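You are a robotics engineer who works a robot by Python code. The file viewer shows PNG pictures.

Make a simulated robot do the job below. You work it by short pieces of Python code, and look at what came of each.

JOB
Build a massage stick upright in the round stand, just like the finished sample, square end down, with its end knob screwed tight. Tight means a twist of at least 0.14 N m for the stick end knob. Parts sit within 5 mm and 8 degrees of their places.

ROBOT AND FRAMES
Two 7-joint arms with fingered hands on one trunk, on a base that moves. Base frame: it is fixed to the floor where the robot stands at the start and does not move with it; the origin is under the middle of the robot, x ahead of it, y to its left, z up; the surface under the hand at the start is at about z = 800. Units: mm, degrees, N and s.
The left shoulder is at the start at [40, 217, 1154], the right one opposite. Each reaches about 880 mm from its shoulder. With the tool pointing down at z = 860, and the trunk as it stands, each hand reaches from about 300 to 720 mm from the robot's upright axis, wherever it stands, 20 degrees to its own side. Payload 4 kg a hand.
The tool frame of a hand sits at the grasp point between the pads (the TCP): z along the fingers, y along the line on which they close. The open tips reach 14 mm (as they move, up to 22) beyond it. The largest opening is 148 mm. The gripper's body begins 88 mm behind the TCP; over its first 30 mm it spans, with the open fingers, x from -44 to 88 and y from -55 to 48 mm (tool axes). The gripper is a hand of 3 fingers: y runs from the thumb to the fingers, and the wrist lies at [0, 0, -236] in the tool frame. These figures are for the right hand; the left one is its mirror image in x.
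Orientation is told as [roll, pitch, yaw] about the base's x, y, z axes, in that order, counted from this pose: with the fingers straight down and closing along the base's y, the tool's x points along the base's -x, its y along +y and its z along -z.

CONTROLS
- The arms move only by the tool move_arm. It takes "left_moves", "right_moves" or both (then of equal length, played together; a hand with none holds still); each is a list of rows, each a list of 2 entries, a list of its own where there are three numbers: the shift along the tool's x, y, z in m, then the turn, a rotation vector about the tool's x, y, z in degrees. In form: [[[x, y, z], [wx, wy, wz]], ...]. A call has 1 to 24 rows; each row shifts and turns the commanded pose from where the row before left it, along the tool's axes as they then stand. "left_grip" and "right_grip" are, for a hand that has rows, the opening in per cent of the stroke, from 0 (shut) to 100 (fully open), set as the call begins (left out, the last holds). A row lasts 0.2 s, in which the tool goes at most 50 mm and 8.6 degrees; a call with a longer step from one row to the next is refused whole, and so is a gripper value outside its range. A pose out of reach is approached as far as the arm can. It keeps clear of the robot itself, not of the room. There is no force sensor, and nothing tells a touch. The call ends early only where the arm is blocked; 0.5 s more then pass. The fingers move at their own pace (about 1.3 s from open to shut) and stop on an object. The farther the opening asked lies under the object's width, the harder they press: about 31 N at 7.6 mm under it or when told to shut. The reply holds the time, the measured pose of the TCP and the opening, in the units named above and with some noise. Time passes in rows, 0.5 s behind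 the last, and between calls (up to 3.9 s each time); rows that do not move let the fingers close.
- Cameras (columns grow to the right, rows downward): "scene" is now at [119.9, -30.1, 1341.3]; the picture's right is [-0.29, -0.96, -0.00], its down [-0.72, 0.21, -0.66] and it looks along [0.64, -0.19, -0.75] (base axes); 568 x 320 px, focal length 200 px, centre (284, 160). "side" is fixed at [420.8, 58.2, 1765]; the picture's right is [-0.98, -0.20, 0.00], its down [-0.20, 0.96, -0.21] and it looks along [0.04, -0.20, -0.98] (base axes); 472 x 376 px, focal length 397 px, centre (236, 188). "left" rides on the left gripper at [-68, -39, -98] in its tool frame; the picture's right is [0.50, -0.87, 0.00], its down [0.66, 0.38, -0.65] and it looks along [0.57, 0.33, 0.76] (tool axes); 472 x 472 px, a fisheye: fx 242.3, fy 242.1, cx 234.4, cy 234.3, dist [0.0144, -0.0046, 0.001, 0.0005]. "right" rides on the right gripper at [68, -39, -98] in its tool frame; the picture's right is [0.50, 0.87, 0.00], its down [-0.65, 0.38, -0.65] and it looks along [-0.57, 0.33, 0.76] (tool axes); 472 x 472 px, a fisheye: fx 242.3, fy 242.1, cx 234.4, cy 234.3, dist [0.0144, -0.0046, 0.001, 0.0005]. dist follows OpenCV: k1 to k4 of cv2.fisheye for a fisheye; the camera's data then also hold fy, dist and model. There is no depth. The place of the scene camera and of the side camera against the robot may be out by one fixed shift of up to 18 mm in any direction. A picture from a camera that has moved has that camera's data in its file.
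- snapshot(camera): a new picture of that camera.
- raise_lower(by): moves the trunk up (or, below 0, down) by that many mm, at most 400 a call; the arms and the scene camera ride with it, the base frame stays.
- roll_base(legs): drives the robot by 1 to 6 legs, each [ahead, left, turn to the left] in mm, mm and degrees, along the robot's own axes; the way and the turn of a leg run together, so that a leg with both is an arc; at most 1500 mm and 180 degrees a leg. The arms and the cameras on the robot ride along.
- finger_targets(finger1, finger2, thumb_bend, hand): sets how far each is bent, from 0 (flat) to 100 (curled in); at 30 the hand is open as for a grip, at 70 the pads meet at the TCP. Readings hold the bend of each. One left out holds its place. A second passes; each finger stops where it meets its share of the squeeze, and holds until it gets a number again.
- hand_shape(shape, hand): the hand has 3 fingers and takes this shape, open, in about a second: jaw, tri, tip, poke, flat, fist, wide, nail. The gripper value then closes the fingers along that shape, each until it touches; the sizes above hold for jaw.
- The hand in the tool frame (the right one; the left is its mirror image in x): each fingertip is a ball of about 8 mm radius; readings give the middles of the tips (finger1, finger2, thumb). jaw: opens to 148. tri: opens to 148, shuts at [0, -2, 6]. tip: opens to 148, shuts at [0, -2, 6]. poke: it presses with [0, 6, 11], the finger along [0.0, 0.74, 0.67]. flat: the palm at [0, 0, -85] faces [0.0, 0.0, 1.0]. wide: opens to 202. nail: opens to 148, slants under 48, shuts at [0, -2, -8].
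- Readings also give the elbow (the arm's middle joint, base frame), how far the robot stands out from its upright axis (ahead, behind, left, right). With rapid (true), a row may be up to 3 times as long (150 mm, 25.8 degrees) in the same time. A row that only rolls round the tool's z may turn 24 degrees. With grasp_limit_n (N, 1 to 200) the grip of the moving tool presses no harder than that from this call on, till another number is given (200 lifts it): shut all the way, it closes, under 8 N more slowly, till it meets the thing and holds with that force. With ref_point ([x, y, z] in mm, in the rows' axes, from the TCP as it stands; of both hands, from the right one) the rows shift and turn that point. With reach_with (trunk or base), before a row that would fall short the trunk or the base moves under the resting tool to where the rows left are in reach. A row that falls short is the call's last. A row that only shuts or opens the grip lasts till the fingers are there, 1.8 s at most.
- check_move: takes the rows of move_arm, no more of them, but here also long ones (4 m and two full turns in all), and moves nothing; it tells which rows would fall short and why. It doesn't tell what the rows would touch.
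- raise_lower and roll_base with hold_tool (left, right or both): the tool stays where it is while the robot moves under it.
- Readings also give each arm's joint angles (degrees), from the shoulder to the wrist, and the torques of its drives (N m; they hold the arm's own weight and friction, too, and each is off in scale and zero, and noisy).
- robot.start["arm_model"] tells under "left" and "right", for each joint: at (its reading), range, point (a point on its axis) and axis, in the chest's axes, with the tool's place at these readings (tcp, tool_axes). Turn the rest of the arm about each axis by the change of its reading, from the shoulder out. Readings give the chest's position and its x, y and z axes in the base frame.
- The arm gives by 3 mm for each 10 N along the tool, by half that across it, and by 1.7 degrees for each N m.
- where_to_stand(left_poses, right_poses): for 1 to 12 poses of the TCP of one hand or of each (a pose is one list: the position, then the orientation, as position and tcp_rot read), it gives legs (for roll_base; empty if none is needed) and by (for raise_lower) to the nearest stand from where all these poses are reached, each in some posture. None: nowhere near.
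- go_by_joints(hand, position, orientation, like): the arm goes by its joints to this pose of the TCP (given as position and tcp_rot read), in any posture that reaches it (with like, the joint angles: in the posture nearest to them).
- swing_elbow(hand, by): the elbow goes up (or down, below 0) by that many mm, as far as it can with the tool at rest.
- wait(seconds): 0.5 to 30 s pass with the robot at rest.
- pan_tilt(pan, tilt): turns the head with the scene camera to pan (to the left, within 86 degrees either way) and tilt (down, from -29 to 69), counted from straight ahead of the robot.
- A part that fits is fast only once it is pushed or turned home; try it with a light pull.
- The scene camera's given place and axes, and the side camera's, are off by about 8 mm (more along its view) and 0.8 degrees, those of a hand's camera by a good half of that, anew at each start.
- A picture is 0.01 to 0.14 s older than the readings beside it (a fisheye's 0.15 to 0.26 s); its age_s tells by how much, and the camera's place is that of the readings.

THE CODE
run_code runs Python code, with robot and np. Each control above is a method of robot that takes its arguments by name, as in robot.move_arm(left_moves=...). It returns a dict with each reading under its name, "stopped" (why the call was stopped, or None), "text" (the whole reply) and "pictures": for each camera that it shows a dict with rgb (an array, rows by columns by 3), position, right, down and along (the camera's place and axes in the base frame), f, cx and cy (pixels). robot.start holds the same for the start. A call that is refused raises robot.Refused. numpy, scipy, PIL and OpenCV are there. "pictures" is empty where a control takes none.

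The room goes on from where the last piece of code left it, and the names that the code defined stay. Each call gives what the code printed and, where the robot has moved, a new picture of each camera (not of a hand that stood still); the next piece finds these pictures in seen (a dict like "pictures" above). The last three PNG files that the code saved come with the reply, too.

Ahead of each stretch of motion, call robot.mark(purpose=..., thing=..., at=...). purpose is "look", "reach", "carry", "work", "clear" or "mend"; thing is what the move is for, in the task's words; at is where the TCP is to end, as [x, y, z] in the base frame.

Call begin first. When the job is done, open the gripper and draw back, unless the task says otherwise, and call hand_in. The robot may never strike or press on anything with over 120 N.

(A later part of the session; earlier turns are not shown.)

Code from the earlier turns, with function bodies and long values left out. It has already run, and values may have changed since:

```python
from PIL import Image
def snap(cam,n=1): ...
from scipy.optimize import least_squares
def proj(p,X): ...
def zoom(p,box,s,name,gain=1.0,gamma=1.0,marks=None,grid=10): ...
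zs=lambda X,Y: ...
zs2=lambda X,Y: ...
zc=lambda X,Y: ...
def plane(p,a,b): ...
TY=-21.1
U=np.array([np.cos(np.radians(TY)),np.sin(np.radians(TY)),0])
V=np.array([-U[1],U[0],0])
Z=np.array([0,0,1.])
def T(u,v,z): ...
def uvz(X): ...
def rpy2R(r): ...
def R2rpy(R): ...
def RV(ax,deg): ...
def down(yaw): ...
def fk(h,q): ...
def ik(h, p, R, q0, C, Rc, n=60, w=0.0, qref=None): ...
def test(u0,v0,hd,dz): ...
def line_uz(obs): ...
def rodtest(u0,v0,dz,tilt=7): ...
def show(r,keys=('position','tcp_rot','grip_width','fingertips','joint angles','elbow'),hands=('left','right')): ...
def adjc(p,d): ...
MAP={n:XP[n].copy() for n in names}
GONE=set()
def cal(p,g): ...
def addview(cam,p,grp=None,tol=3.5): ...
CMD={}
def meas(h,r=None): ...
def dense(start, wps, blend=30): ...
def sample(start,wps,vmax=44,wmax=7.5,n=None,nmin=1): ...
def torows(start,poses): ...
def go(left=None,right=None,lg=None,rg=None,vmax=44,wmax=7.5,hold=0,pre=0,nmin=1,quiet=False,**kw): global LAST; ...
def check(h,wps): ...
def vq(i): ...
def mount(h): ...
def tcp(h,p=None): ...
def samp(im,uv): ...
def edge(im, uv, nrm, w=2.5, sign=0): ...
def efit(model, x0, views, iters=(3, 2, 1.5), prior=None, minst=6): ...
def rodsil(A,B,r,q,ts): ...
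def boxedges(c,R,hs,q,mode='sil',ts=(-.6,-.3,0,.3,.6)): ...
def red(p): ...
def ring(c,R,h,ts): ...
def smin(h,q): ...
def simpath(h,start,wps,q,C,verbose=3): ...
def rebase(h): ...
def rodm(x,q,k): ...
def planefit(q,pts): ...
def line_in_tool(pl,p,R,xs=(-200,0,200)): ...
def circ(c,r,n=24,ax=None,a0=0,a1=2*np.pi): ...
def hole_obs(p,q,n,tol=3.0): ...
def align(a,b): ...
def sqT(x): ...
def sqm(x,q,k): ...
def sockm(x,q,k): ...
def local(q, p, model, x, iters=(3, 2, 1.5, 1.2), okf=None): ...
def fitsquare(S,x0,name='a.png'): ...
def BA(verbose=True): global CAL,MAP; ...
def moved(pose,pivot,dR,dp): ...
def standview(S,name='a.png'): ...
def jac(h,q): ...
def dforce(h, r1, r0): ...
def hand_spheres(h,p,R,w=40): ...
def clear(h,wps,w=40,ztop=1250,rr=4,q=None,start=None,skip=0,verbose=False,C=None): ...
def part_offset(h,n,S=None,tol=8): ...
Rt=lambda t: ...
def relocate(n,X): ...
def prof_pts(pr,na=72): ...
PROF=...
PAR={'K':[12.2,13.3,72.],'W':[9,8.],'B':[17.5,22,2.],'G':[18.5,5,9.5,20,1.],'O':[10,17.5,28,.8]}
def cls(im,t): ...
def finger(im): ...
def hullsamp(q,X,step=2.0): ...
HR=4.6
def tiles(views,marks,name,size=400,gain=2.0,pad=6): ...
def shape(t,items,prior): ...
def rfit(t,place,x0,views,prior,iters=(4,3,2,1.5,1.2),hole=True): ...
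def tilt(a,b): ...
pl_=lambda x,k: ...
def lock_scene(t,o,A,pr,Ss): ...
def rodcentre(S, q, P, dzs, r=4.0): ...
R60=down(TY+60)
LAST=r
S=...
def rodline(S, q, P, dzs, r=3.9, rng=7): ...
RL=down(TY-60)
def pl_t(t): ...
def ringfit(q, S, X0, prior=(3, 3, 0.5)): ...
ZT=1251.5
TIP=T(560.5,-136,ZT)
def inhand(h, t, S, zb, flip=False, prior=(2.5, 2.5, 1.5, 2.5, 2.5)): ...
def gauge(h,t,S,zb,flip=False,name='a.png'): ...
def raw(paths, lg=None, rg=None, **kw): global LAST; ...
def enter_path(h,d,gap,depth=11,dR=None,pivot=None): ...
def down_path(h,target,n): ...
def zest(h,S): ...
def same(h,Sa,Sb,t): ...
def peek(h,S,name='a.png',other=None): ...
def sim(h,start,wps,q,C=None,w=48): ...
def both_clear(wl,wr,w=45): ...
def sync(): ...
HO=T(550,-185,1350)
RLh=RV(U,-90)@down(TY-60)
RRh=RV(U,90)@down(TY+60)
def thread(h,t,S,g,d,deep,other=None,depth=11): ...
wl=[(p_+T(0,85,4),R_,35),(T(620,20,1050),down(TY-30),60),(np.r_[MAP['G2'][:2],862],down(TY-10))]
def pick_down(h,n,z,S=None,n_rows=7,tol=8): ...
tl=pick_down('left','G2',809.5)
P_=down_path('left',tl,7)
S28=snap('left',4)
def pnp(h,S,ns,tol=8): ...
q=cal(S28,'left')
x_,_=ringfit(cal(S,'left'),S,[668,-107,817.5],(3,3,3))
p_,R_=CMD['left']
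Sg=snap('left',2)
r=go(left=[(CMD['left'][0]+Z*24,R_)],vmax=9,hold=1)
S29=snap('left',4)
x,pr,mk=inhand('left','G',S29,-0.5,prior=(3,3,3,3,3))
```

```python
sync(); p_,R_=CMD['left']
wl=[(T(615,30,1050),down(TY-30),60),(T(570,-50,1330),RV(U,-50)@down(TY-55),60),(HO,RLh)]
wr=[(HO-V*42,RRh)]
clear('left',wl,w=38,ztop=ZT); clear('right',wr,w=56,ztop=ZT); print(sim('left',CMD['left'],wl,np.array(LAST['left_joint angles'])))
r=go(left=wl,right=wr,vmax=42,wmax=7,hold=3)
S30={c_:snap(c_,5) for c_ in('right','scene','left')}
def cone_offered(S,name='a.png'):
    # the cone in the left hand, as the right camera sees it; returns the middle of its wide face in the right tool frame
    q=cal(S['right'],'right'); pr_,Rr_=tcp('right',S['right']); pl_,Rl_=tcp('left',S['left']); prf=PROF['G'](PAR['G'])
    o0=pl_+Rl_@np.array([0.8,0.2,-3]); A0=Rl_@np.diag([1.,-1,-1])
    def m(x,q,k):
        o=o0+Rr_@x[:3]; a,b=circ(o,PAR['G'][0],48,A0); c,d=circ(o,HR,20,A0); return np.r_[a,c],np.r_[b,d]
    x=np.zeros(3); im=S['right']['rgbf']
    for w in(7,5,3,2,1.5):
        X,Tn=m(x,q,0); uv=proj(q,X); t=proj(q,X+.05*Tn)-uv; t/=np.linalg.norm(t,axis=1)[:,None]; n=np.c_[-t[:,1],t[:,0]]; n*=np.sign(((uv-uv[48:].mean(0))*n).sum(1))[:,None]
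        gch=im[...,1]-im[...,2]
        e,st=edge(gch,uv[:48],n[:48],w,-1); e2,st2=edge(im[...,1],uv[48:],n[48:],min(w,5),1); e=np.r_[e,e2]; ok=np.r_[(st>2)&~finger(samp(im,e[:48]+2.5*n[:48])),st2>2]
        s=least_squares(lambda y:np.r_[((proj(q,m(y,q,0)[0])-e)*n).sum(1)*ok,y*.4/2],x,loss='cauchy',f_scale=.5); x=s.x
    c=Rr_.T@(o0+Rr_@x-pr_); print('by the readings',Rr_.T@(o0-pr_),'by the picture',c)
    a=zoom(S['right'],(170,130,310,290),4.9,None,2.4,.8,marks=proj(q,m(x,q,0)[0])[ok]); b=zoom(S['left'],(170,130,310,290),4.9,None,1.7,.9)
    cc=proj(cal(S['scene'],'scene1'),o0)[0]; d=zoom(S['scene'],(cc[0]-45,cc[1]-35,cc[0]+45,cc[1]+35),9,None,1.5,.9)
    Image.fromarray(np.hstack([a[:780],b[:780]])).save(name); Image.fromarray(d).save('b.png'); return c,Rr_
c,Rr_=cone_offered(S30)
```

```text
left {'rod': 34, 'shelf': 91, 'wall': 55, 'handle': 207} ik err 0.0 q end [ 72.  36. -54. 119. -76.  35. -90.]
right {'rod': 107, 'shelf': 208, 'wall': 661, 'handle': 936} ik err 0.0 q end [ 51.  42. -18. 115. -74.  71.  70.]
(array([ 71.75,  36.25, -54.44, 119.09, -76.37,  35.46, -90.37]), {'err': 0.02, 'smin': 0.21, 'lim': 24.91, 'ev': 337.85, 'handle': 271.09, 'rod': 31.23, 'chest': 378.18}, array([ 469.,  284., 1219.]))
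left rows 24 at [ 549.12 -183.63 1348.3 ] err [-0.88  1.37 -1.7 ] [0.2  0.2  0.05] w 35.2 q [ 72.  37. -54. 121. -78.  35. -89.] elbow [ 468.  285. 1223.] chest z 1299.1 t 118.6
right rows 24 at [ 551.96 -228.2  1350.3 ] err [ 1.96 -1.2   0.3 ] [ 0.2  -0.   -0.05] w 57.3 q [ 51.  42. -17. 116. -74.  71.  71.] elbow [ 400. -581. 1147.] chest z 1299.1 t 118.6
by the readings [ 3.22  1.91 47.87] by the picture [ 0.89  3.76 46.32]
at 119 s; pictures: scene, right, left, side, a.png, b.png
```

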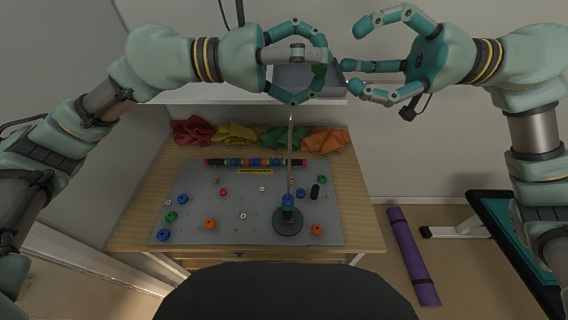

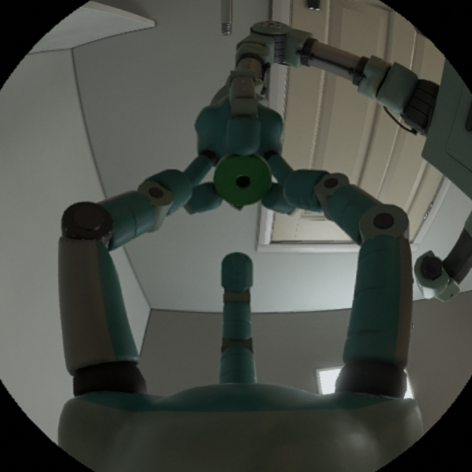

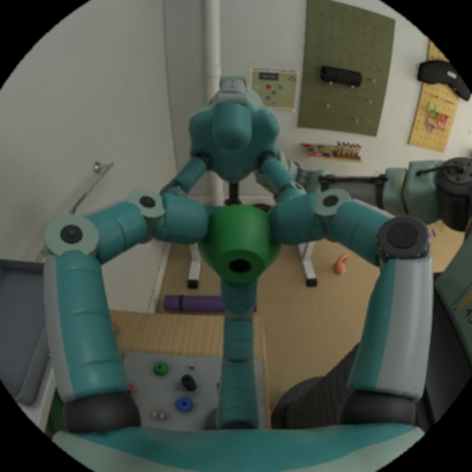

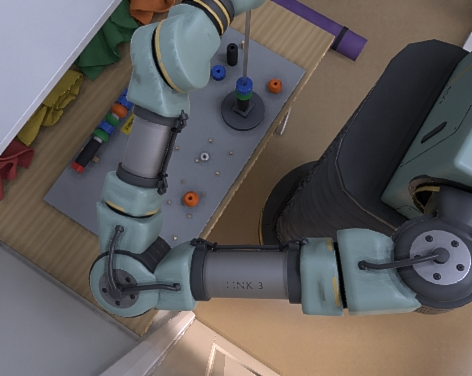

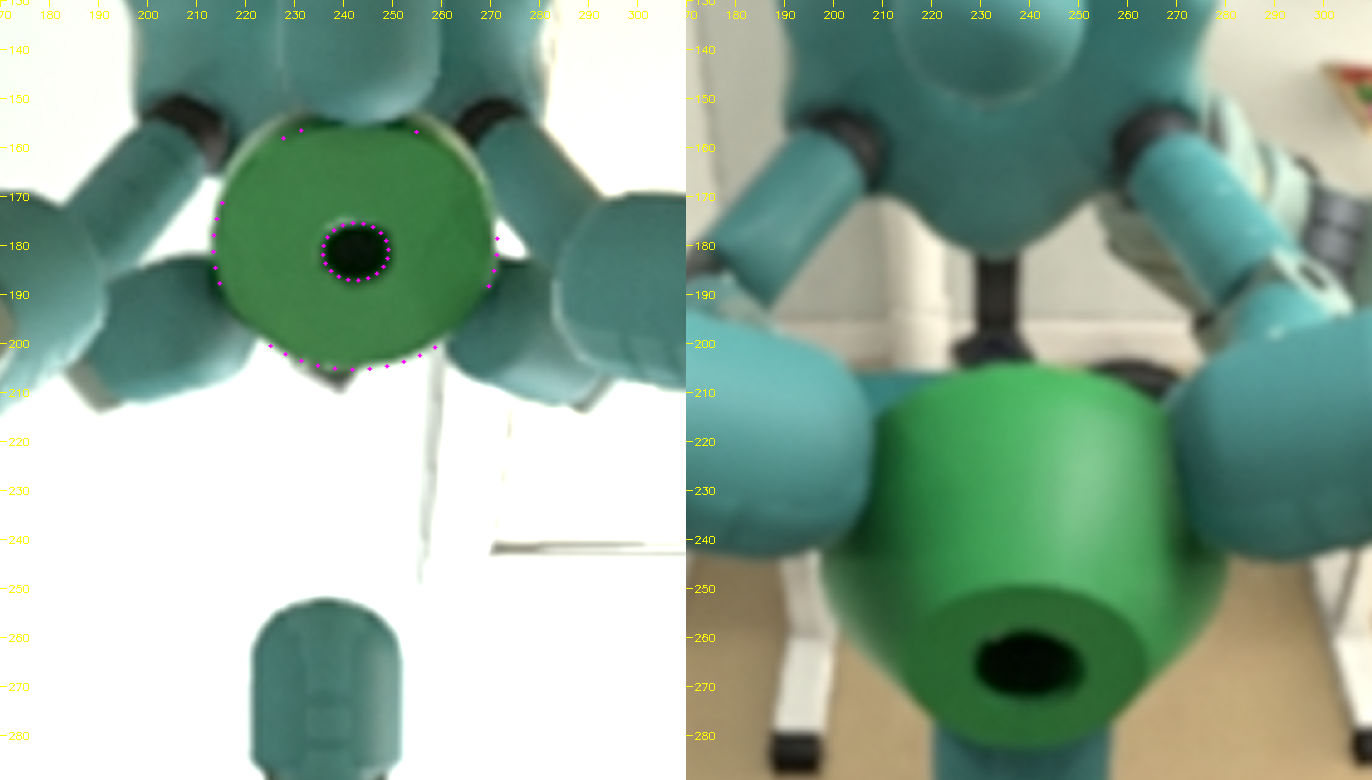

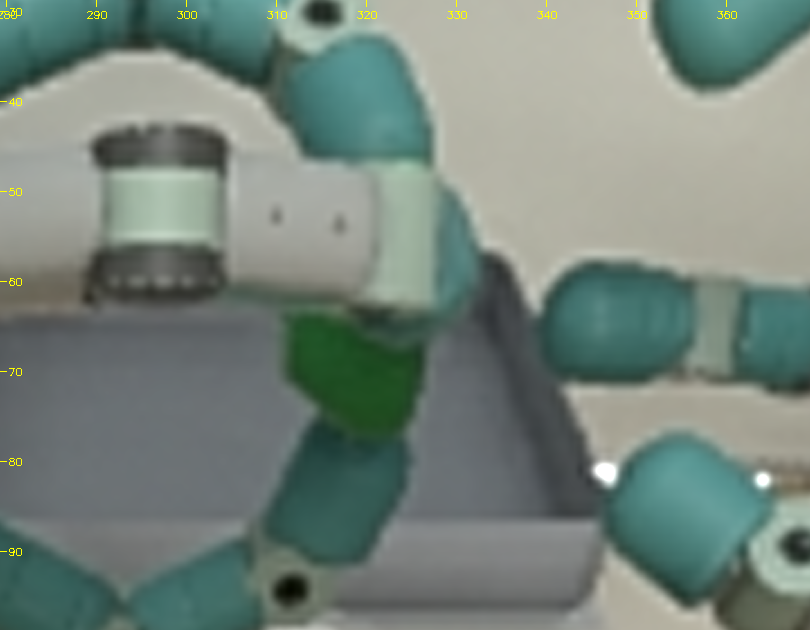

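```python
p_,R_=CMD['right']; t=p_+R_@np.array([1.3,3.3,45.3])
robot.mark(purpose='reach',thing='second green cone',at=t.tolist())
r=go(right=[(p_+R_@np.array([1.3,3.3,18]),R_,8),(t,R_)],vmax=11,hold=2)
S31={c_:snap(c_,4) for c_ in('right','scene','left')}
c,Rr_=cone_offered(S31); print(r['left_fingertips'],r['right_fingertips'])
```

```text
right rows 8 at [ 547.9  -181.85 1350.2 ] err [ 1.41 -0.15 -0.32] [0.25 0.1  0.13] w 57.3 q [ 53.  38. -22. 120. -80.  65.  78.] elbow [ 421. -562. 1147.] chest z 1299.1 t 120.5
by the readings [-0.26 -1.84  1.32] by the picture [-1.16  0.89  1.44]
[[-21.9, 11.9, -9.1], [22.7, 12.8, -8.5], [0.1, -25.2, -8.8]] [[31.1, 17.2, 6.1], [-30.8, 17.6, 6.0], [-0.3, -35.9, 5.0]]
at 120 s; pictures: scene, right, side, a.png, b.png
```

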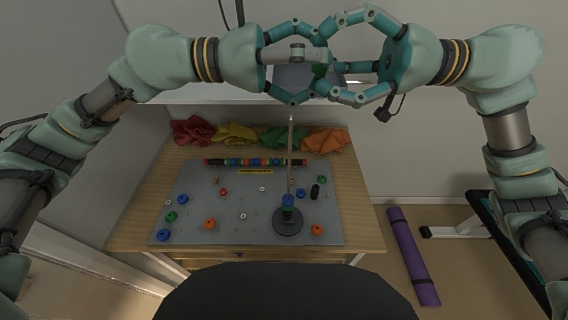

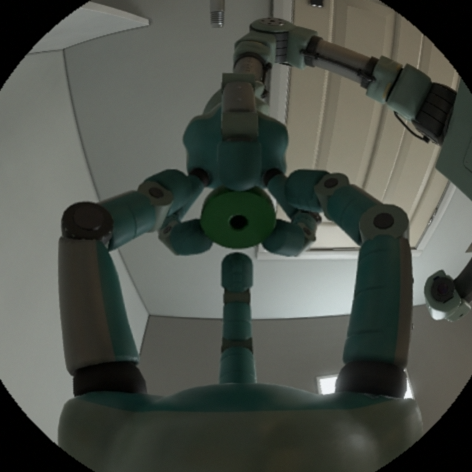

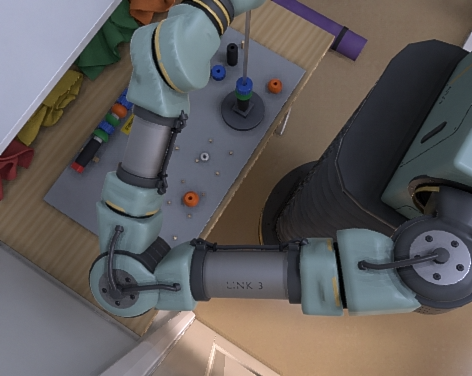

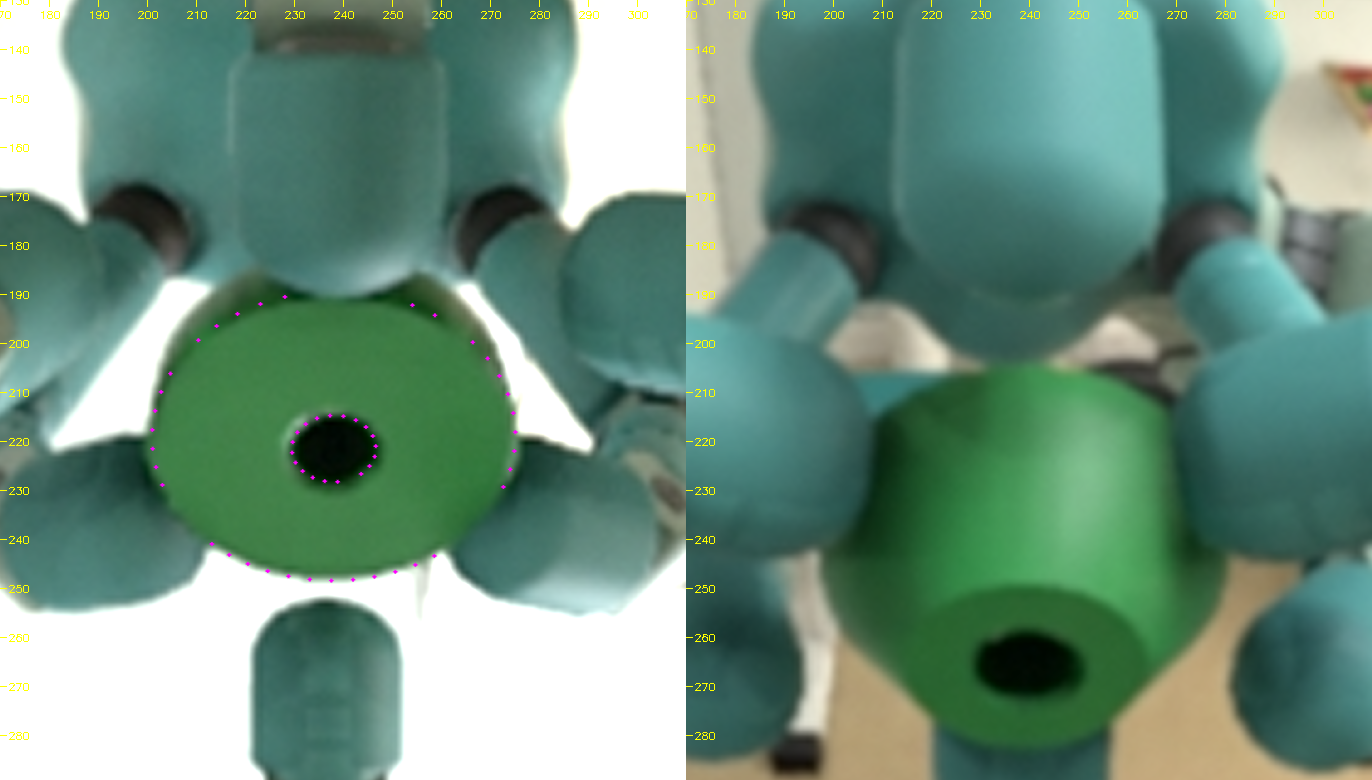

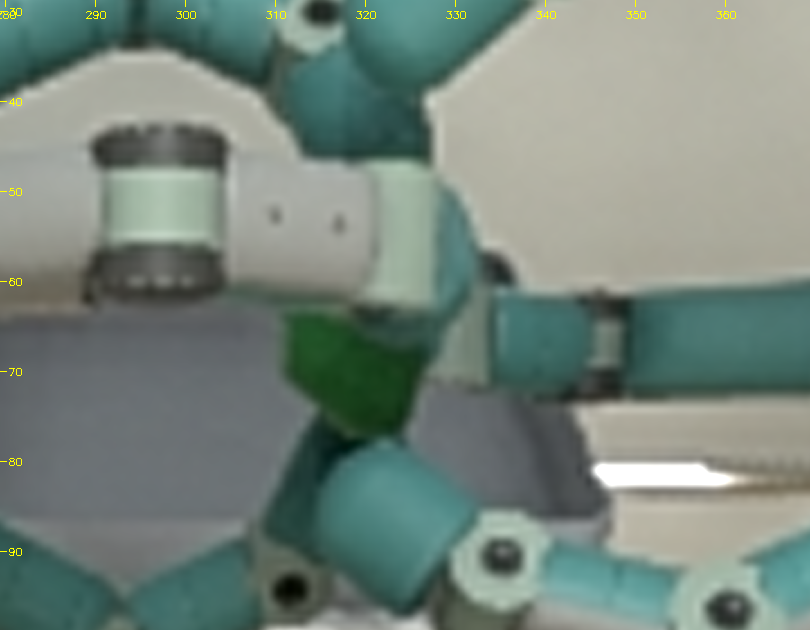

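```python
r=go(right=[],rg=0,grasp_limit_n=7,hold=2); print(r['right_fingertips'],r['left_fingertips'])
S32=snap('right',2)
if 30<r['right_grip_width']<42:
    robot.mark(purpose='clear',thing='second green cone',at=(CMD['left'][0]+V*60).tolist())
    r=go(left=[],lg=32.5,hold=1); print(r['right_fingertips'],r['left_fingertips'],r['right_grip_width'])
S33=snap('right',2); S33l=snap('left',2)
Image.fromarray(np.hstack([zoom(s,(175,150,305,290),4.2,None,gn,.9) for s,gn in((S32,1.8),(S33,1.8),(S33l,1.5))])).save('a.png')
```

```text
right rows 3 at [ 547.94 -181.94 1350.  ] err [ 1.44 -0.24 -0.52] [ 0.15  0.1  -0.04] w 36.8 q [ 53.  38. -22. 120. -80.  65.  78.] elbow [ 421. -561. 1145.] chest z 1299.1 t 122.2
[[22.5, 13.2, 6.3], [-19.8, 12.3, 5.6], [-0.2, -25.9, 5.0]] [[-21.9, 11.9, -9.1], [22.7, 12.8, -8.5], [0.1, -25.2, -8.8]]
left rows 2 at [ 548.76 -184.09 1349.1 ] err [-1.24  0.91 -0.9 ] [0.2  0.2  0.05] w 48.4 q [ 72.  37. -54. 121. -78.  35. -88.] elbow [ 468.  286. 1218.] chest z 1299.1 t 124.4
[[22.5, 13.2, 6.3], [-19.8, 12.3, 5.6], [-0.2, -25.9, 5.0]] [[-27.9, 15.0, -8.0], [27.8, 16.2, -8.6], [-0.1, -32.4, -8.5]] 36.3
at 124 s; pictures: scene, right, left, side, a.png
```

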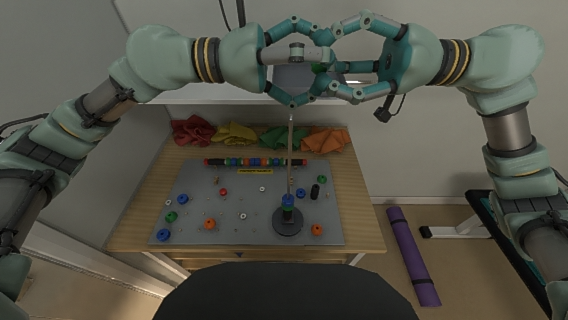

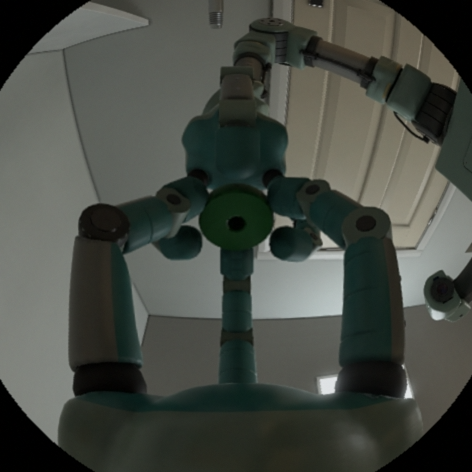

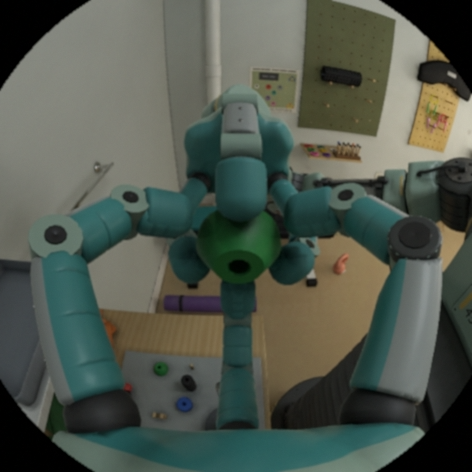

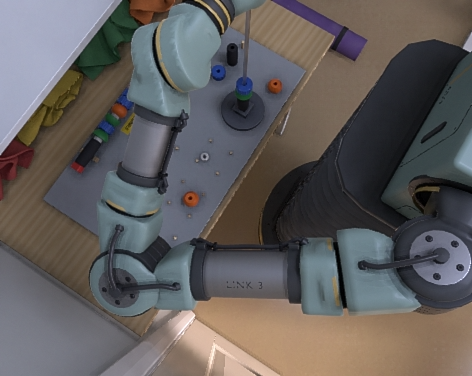

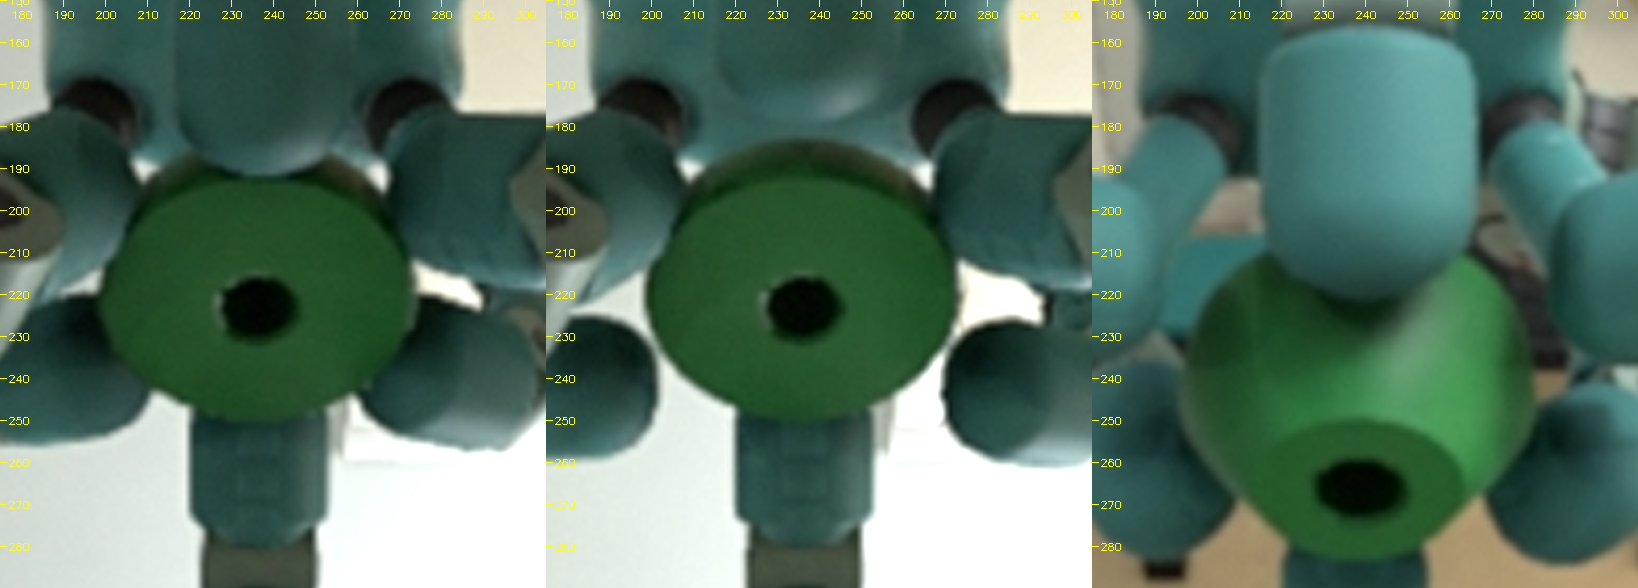

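```python
sync(); p_,R_=CMD['left']; pr_,Rr_=CMD['right']
def after_handover(target,Rt):
    p_,R_=CMD['left']; pr_,Rr_=CMD['right']
    wl=[(p_+V*50,R_,15),(T(585,-40,1310),RV(U,-50)@down(TY-45),50),(T(0.5*(600+uvz(target)[0])-10,0.5*(uvz(target)[1]-10)+10,1080),down(TY-15),60),(target,Rt)]
    wr=[(pr_-V*16,Rr_,6),(T(556,-175,1335),RV(U,35)@R60,20),(TIP+Z*(19.5+38),R60)]
    return wl,wr
wl,wr=after_handover(np.r_[MAP['W1'][:2],855],down(TY))
clear('left',wl,w=48,ztop=ZT); clear('right',wr,w=38,ztop=ZT)
n=max(sample(CMD['left'],wl,42),sample(CMD['right'],wr,42)); a=sample(CMD['left'],wl,42,n=n); b=sample(CMD['right'],wr,42,n=n); m=[]
for (p,R),(p2,R2) in zip(a,b):
    X,r_=hand_spheres('left',p,R,48); X2,r2=hand_spheres('right',p2,R2,38); m.append((np.linalg.norm(X[:,None]-X2[None],axis=2)-r_[:,None]-r2[None]).min())
print(n,np.round(m)); print([ (uvz(x[0])[1].round(),uvz(y[0])[1].round()) for x,y in zip(a[:6],b[:6])])
```

```text
left {'rod': 30, 'shelf': 45, 'wall': 48, 'handle': 178} ik err 0.0 q end [  74.   16. -102.   67. -122.   82.  -59.]
right {'rod': 46, 'shelf': 211, 'wall': 521, 'handle': 870} ik err 0.0 q end [ 118.   13.  -84.   88. -108.  127.   65.]
21 [ 17.  43.  53.  62.  73.  84.  95. 101. 104. 108. 107. 115. 111.  92.  83.  91. 108. 131. 158. 178. 189.]
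[(np.float64(-164.0), np.float64(-194.0)), (np.float64(-127.0), np.float64(-195.0)), (np.float64(-110.0), np.float64(-194.0)), (np.float64(-93.0), np.float64(-192.0)), (np.float64(-77.0), np.float64(-190.0)), (np.float64(-61.0), np.float64(-188.0))]
at 124 s; pictures: none, as the robot has not moved
```

```python
robot.mark(purpose='carry',thing='second green cone, reversed',at=(TIP-Z*45).tolist())
r=go(left=wl,right=wr,vmax=42,hold=3)
S34={c_:snap(c_,6) for c_ in('right','scene','left')}
g=gauge('right','G',S34,19.3,flip=True)
```

```text
left rows 24 at [685.15 -35.32 854.  ] err [-1.05  0.35 -1.  ] [-0.1 -0.  -0. ] w 48.4 q [  74.   17. -102.   70. -123.   82.  -57.] elbow [ 513.  168. 1197.] chest z 1299.1 t 130.4
right rows 24 at [ 559.78 -135.68 1309.8 ] err [-0.72  0.32  0.8 ] [ 0.05  0.09 -0.  ] w 35.9 q [ 119.   13.  -84.   90. -106.  127.   66.] elbow [ 485. -399. 1479.] chest z 1299.1 t 130.4
part [ 561.45 -136.43 1293.01    0.29   -2.79] res 0.15 in tool [-0.6  -1.72 16.29]
scene shift [-0.74  1.26] 0.07150167809944342
gap 41.6 hand 1.9 -0.002 0.59 [-1.   -0.01  0.  ] scene 1.4 -0.003 0.61 => move [-1.91  1.47  0.  ]
at 130 s; pictures: scene, right, left, side, a.png
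```

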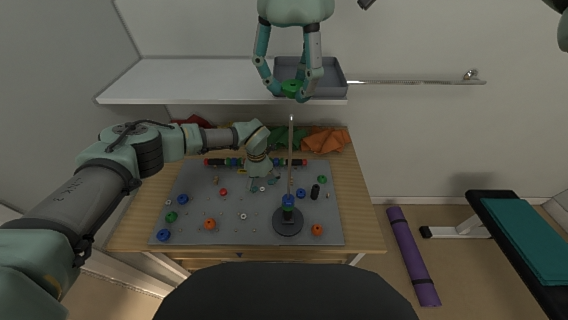

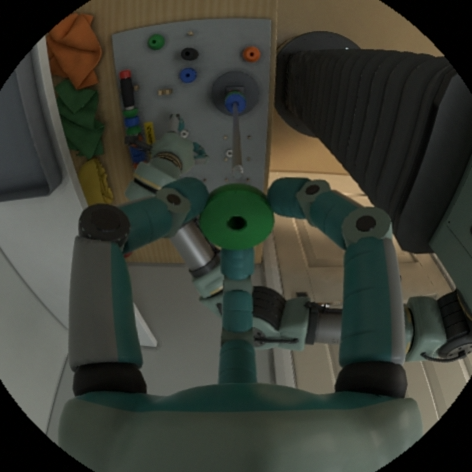

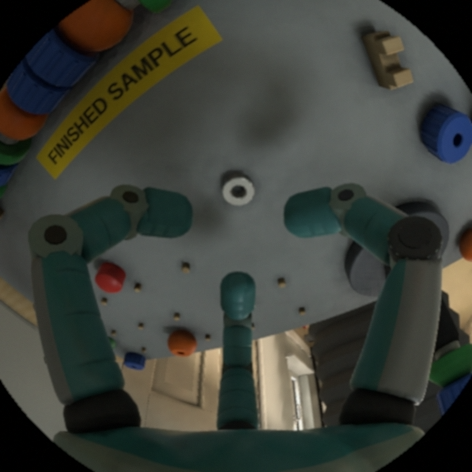

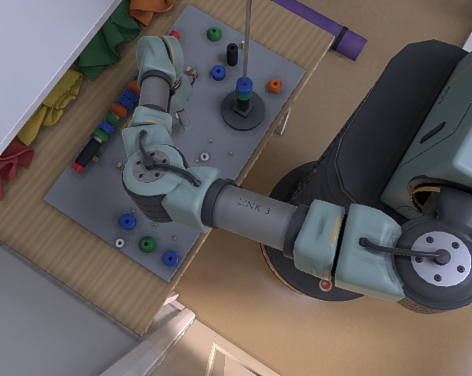

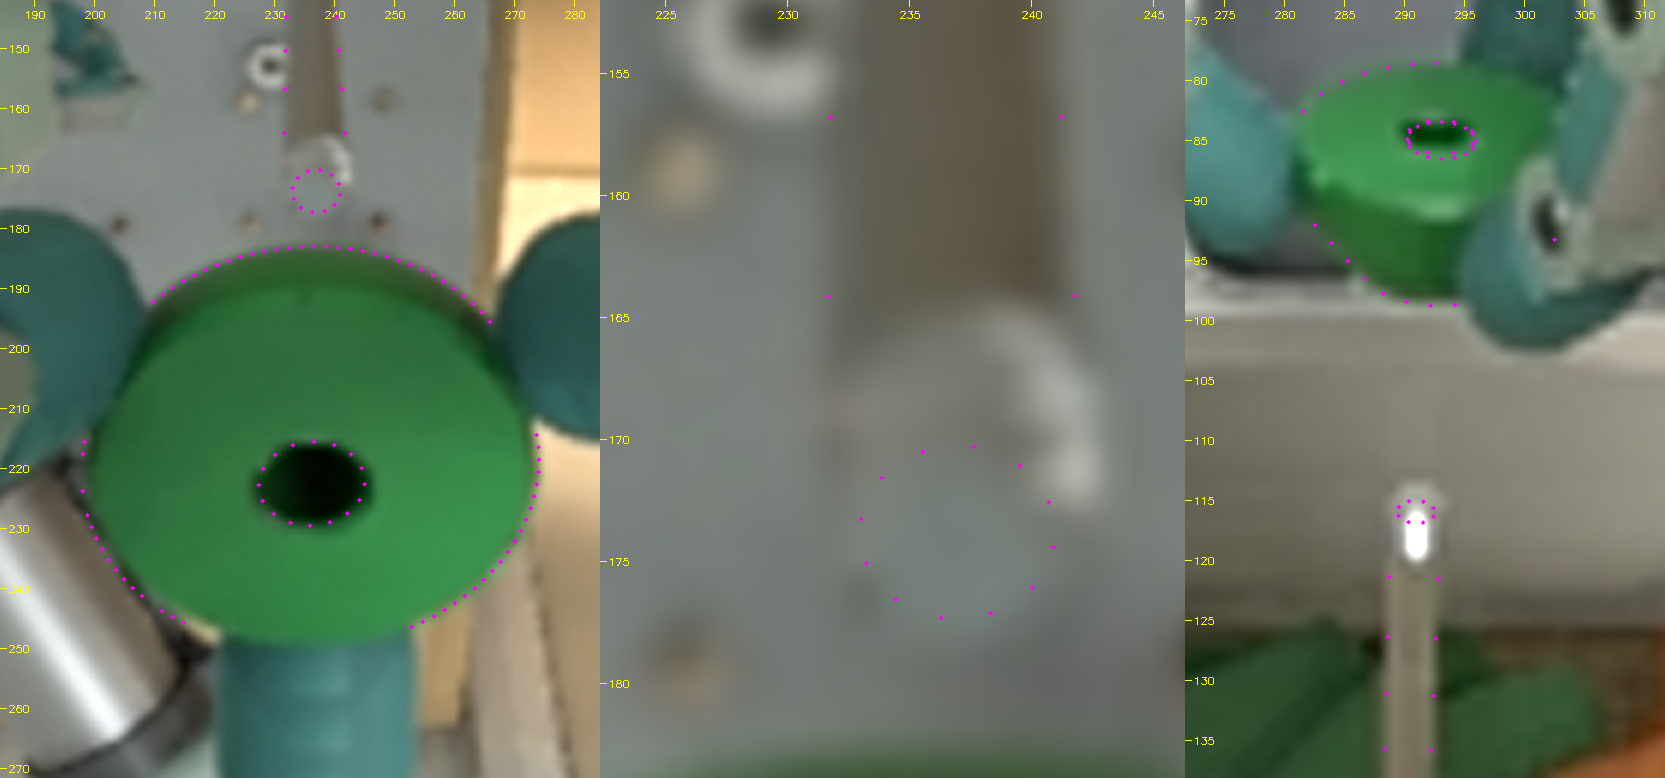

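```python
def spacer_rel(S,n,zprior=2):
    off,_=part_offset('left',n,S,8); p,R=tcp('left',S); x,mk=ringfit(cal(S,'left'),S,uvz(p+off),(3,3,zprior)); rel=x-uvz(p); print('spacer top from the TCP',rel); return rel
def thread(h,t,S,g,d,other=None,depth=11,gap=None,**kw):
    P1=enter_path(h,d,gap or g['gap'],depth); paths={h:P1+[P1[-1]]}
    if other: paths[other[0]]=down_path(other[0],other[1],len(P1)-1)
    raw(paths,**kw); S2_={c_:snap(c_,3) for c_ in('right','scene','left')}
    peek(h,S2_,other=other[0] if other else None)
    return S2_,same(h,S[h],S2_[h],t)
rel=spacer_rel(S34['left'],'W1')
tl=CMD['left'][0]+T(rel[0],rel[1],rel[2]-5.5)
S35,sh=thread('right','G',S34,g,T(-1.5,1.2,0),other=('left',tl),gap=40,lg=21)
MAP['W1']=MAP['W1'].copy(); rel=spacer_rel(S35['left'],'W1',3); print(LAST['left_fingertips'])
```

```text
W1 seen [685.72 -35.96 817.5 ] map [686.2  -35.66 817.5 ]
spacer top from the TCP [  1.27  -1.06 -37.38]
right at [ 559.4  -136.36 1258.3 ] err [ 0.4  -1.56  0.3 ] w 35.9 q [ 113.   14.  -84.   96. -109.  122.   73.] elbow [ 500. -408. 1442.] t 132.8
left at [687.21 -37.31 810.8 ] err [-0.27 -0.59 -1.32] w 30.3 q [  70.   14. -102.   62. -123.   78.  -59.] elbow [ 508.  147. 1166.] t 132.8
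part shift in picture [-0.1  0. ] 3935 3969
not found W1
spacer top from the TCP [-1.81  1.35  6.1 ]
[[-20.2, 12.0, -7.0], [19.9, 11.4, -8.5], [0.6, -24.0, -8.7]]
at 133 s; pictures: scene, right, left, side, a.png
```

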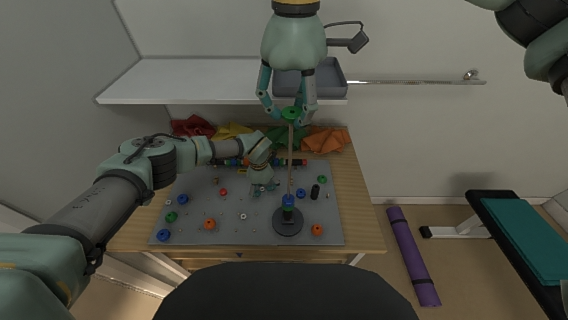

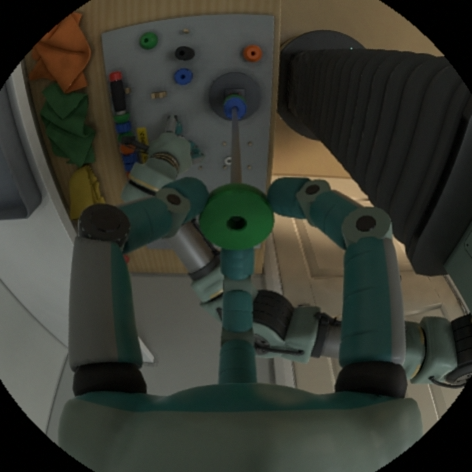

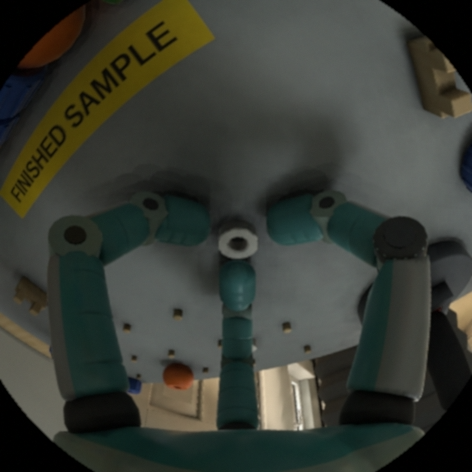

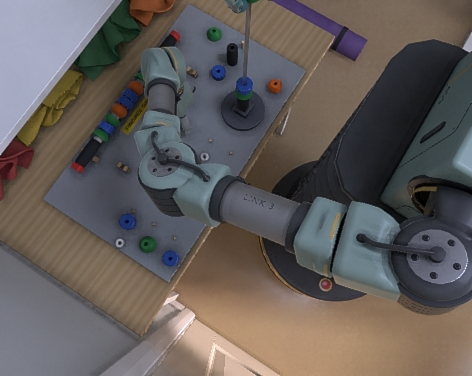

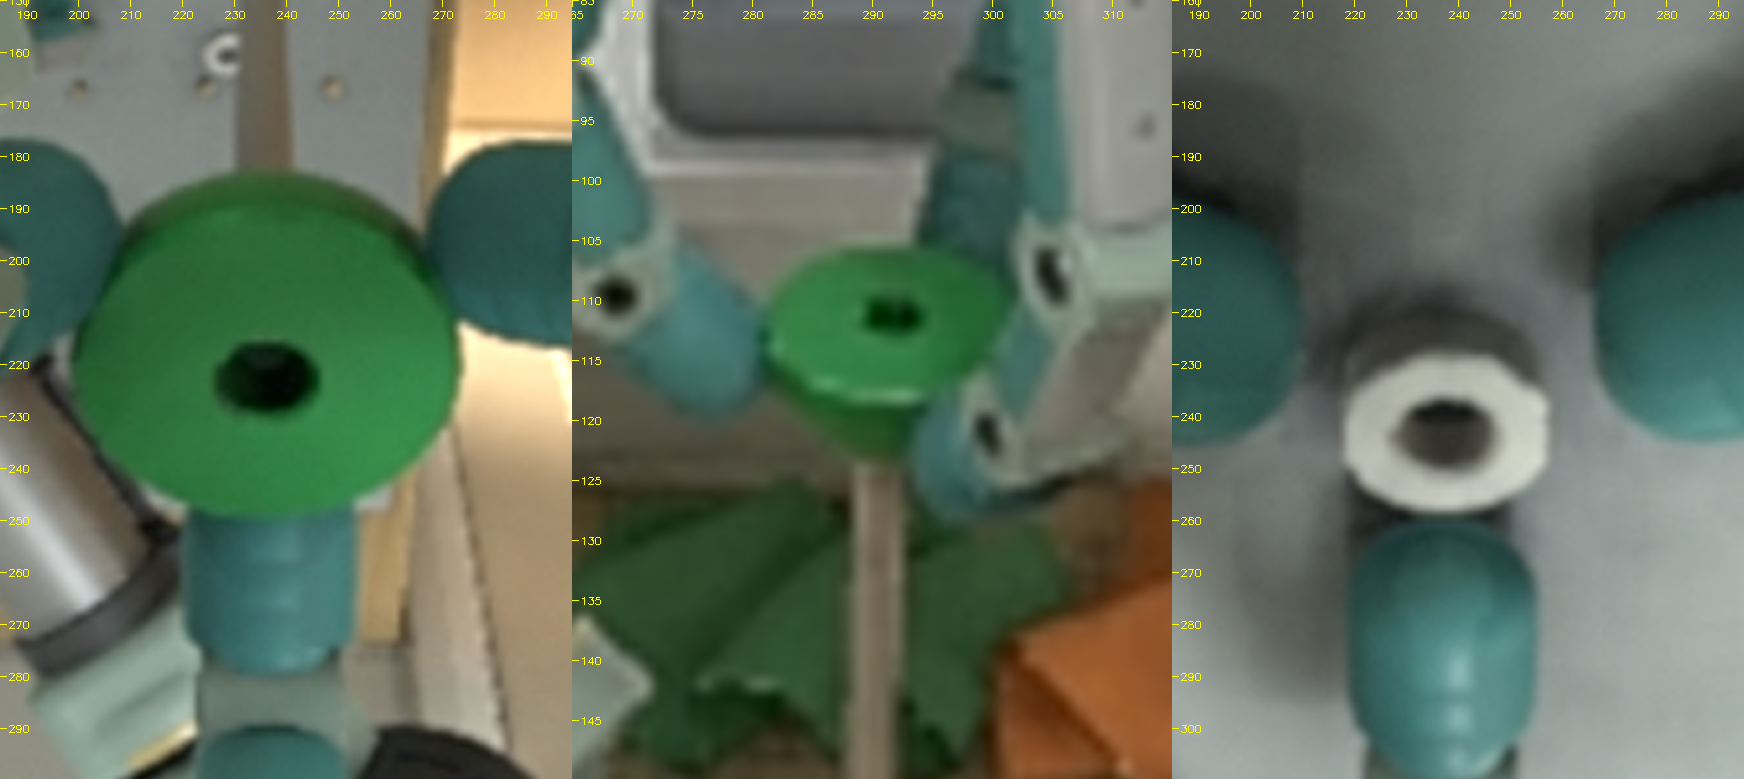

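```python
def az(a): return T(np.cos(np.radians(a)),np.sin(np.radians(a)),0)
r=go(right=[(CMD['right'][0]-Z*55,CMD['right'][1])],left=[(CMD['left'][0]+T(-0.3,0.8,-1.9),CMD['left'][1])],vmax=17)
robot.mark(purpose='clear',thing='second green cone',at=CMD['right'][0].tolist())
r=go(left=[],right=[],lg=0,rg=35.5,grasp_limit_n=5,hold=2); print(r['left_fingertips'],r['right_fingertips'])
GONE.add('W1')
robot.mark(purpose='carry',thing='second white spacer',at=(TIP-Z*50).tolist())
r=go(left=[(CMD['left'][0]+Z*24,CMD['left'][1])],right=[(CMD['right'][0]+az(212)*82,CMD['right'][1])],vmax=24,hold=0); print(r['left_fingertips'])
S36=snap('left',3); zoom(S36,(170,180,310,310),5.5,'a.png',1.8,.9)
```

```text
left rows 5 at [688.39 -36.21 809.9 ] err [ 1.21 -0.29 -0.32] [-0.1 -0.  -0. ] w 30.3 q [  69.   14. -102.   62. -123.   78.  -59.] elbow [ 504.  146. 1166.] chest z 1300.5 t 134.2
right rows 5 at [ 558.52 -135.2  1203.6 ] err [-0.48 -0.4   0.6 ] [ 0.15  0.26 -0.  ] w 35.9 q [ 106.   15.  -84.  102. -113.  119.   78.] elbow [ 518. -411. 1402.] chest z 1300.5 t 134.2
left rows 3 at [688.2  -36.28 809.9 ] err [ 1.03 -0.36 -0.32] [-0.1 -0.  -0. ] w 16.7 q [  69.   14. -102.   62. -123.   78.  -59.] elbow [ 504.  146. 1166.] chest z 1300.5 t 135.8
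right rows 3 at [ 558.39 -135.14 1203.9 ] err [-0.61 -0.34  0.9 ] [ 0.15  0.26 -0.1 ] w 51.5 q [ 106.   15.  -84.  102. -113.  119.   78.] elbow [ 518. -411. 1402.] chest z 1300.5 t 135.8
[[-14.3, 8.1, -9.0], [13.7, 7.8, -9.9], [-0.6, -15.5, -8.2]] [[29.5, 17.2, 5.6], [-30.6, 18.4, 6.0], [-0.8, -34.4, 5.8]]
left rows 5 at [687.45 -37.11 832.9 ] err [ 0.27 -1.19 -1.32] [-0.1 -0.  -0. ] w 16.7 q [  72.   15. -102.   66. -123.   80.  -58.] elbow [ 509.  154. 1182.] chest z 1300.5 t 137.3
right rows 5 at [ 490.24 -178.8  1203.7 ] err [ 0.78 -0.55  0.7 ] [ 0.24  0.21 -0.1 ] w 51.5 q [ 105.   22.  -79.  120. -111.  120.   90.] elbow [ 507. -456. 1396.] chest z 1300.5 t 137.3
[[-14.3, 8.1, -9.0], [13.5, 7.2, -9.3], [-0.6, -15.5, -8.2]]
at 137 s; pictures: scene, right, left, side, a.png
```

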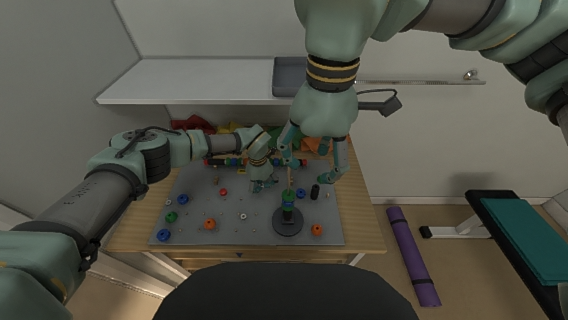

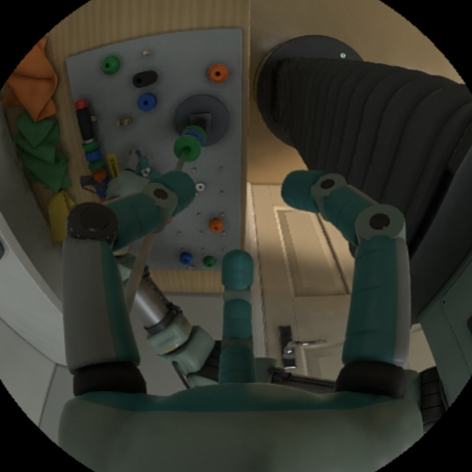

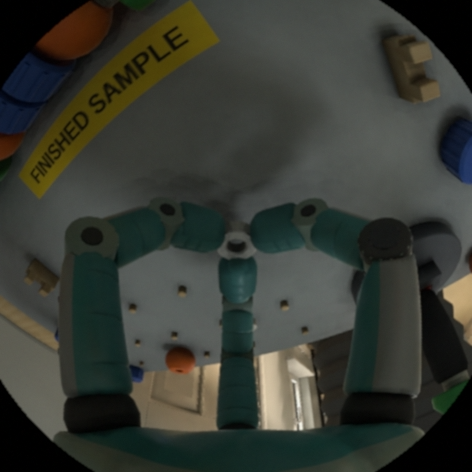

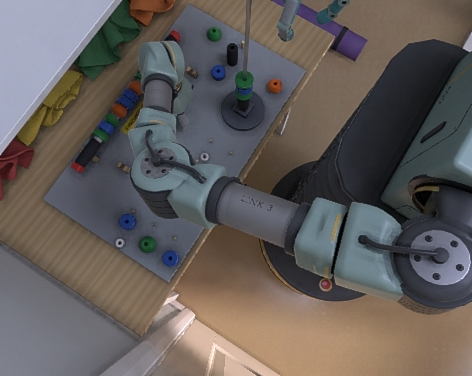

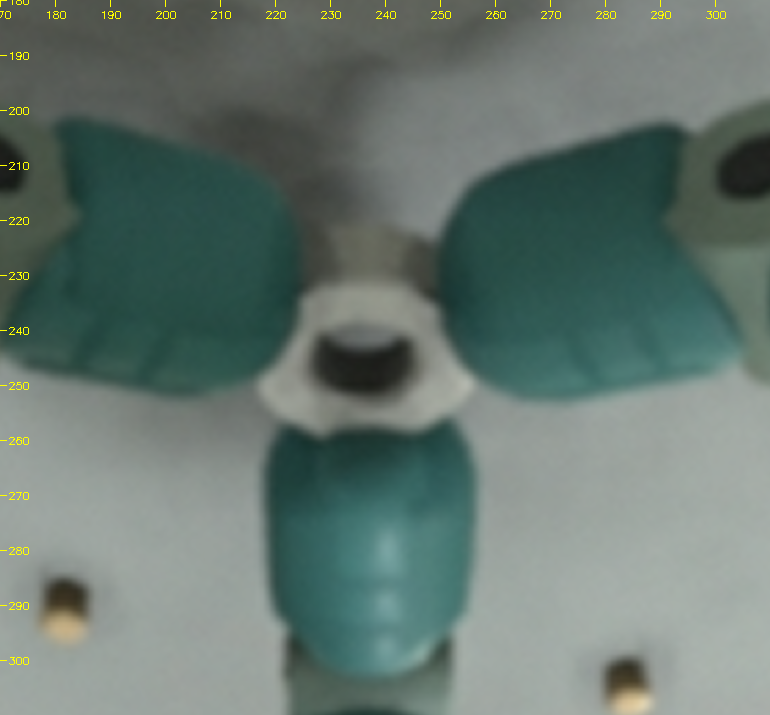

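```python
sync()
wl=[(T(650,-25,1000),down(TY-15),60),(T(615,-50,1295),down(TY-50),50),(TIP+Z*20,RL)]
wr=[(T(495,-235,1130),R60,50),(np.r_[MAP['O2'][:2],885],down(TY+50))]
clear('left',wl,w=20,ztop=ZT); clear('right',wr,w=52,ztop=ZT); both_clear(wl,wr)
r=go(left=wl,right=wr,vmax=42,hold=3)
S37={c_:snap(c_,6) for c_ in('right','scene','left')}
def gaugeW(S,name='a.png'):
    h='left'; q=cal(S[h],h); p,R=tcp(h,S[h]); zread=np.mean([p[2],LAST[h+'_position'][2],CMD[h][0][2]])
    x,mk=ringfit(q,S[h],uvz(p+R@np.array([0,0,-10.])),(3,3,1)); top=T(*x); print('ring top in tool',R.T@(top-p))
    o=top-Z*8; gap=o[2]-p[2]+zread-ZT; P=o-Z*gap
    oh,sh,sch,n3,mr=rodline(S[h],q,P,np.arange(14,250,5.))
    qs=cal(S['scene'],'scene1'); c2=proj(qs,P)[0]
    os_,ss,scs,n3s,mrs=rodline(S['scene'],qs,P,np.arange(14,200,4.))
    d=np.r_[np.linalg.solve(np.array([n3[:2],n3s[:2]]),[oh,os_]),0]
    print('gap',round(gap,1),'hand',round(oh,2),round(sch,2),'scene (not locked)',round(os_,2),round(scs,2),'=> move',uvz(d),'hole in scene predicted',proj(qs,top)[0],'tip',proj(qs,P+d)[0],'tip in hand',proj(q,P+d)[0])
    c=proj(q,P)[0]
    a=zoom(S[h],(c[0]-30,c[1]-25,c[0]+30,c[1]+53),10,None,1.6,.9,marks=np.r_[mk,mr,proj(q,circ(P+d,2.9,12)[0])],grid=5)
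    e=zoom(S['scene'],(c2[0]-14,c2[1]-24,c2[0]+14,c2[1]+15),20,None,1.5,.9,marks=np.r_[mrs,proj(qs,circ(P+d,2.9,8)[0]),proj(qs,circ(top,HR,8)[0])],grid=5)
    Image.fromarray(np.hstack([a[:778],e[:778]])).save(name)
    return dict(o=o,d=d,gap=gap,q=q,qs=qs,P=P)
g=gaugeW(S37)
```

```text
left {'rod': 7, 'shelf': 48, 'wall': 179, 'handle': 289} ik err 0.0 q end [ 120.   12.  -93.   92.  -97.  112. -107.]
right {'rod': 35, 'shelf': 203, 'wall': 571, 'handle': 868} ik err 0.0 q end [  69.   30.  -99.  113. -143.   96.   97.]
hand to hand 98 rows 15
left rows 18 at [ 559.14 -134.32 1271.1 ] err [-1.36  1.68 -0.4 ] [-0.19  0.12 -0.2 ] w 16.6 q [ 121.   12.  -93.   93.  -97.  112. -106.] elbow [ 484.  134. 1484.] chest z 1300.1 t 141.3
right rows 18 at [ 522.78 -231.74  886.1 ] err [-1.1  -0.01  1.1 ] [ 0.13  0.15 -0.1 ] w 51.5 q [  70.   30.  -98.  114. -144.   97.   98.] elbow [ 476. -502. 1181.] chest z 1300.1 t 141.3
ring top in tool [-0.35  0.82 -9.36]
gap 21.0 hand 0.3 0.64 scene (not locked) 1.1 0.57 => move [-0.31  1.11  0.  ] hole in scene predicted [291.72 101.61] tip [290.6  115.53] tip in hand [236.89 211.87]
at 141 s; pictures: scene, right, left, side, a.png
```

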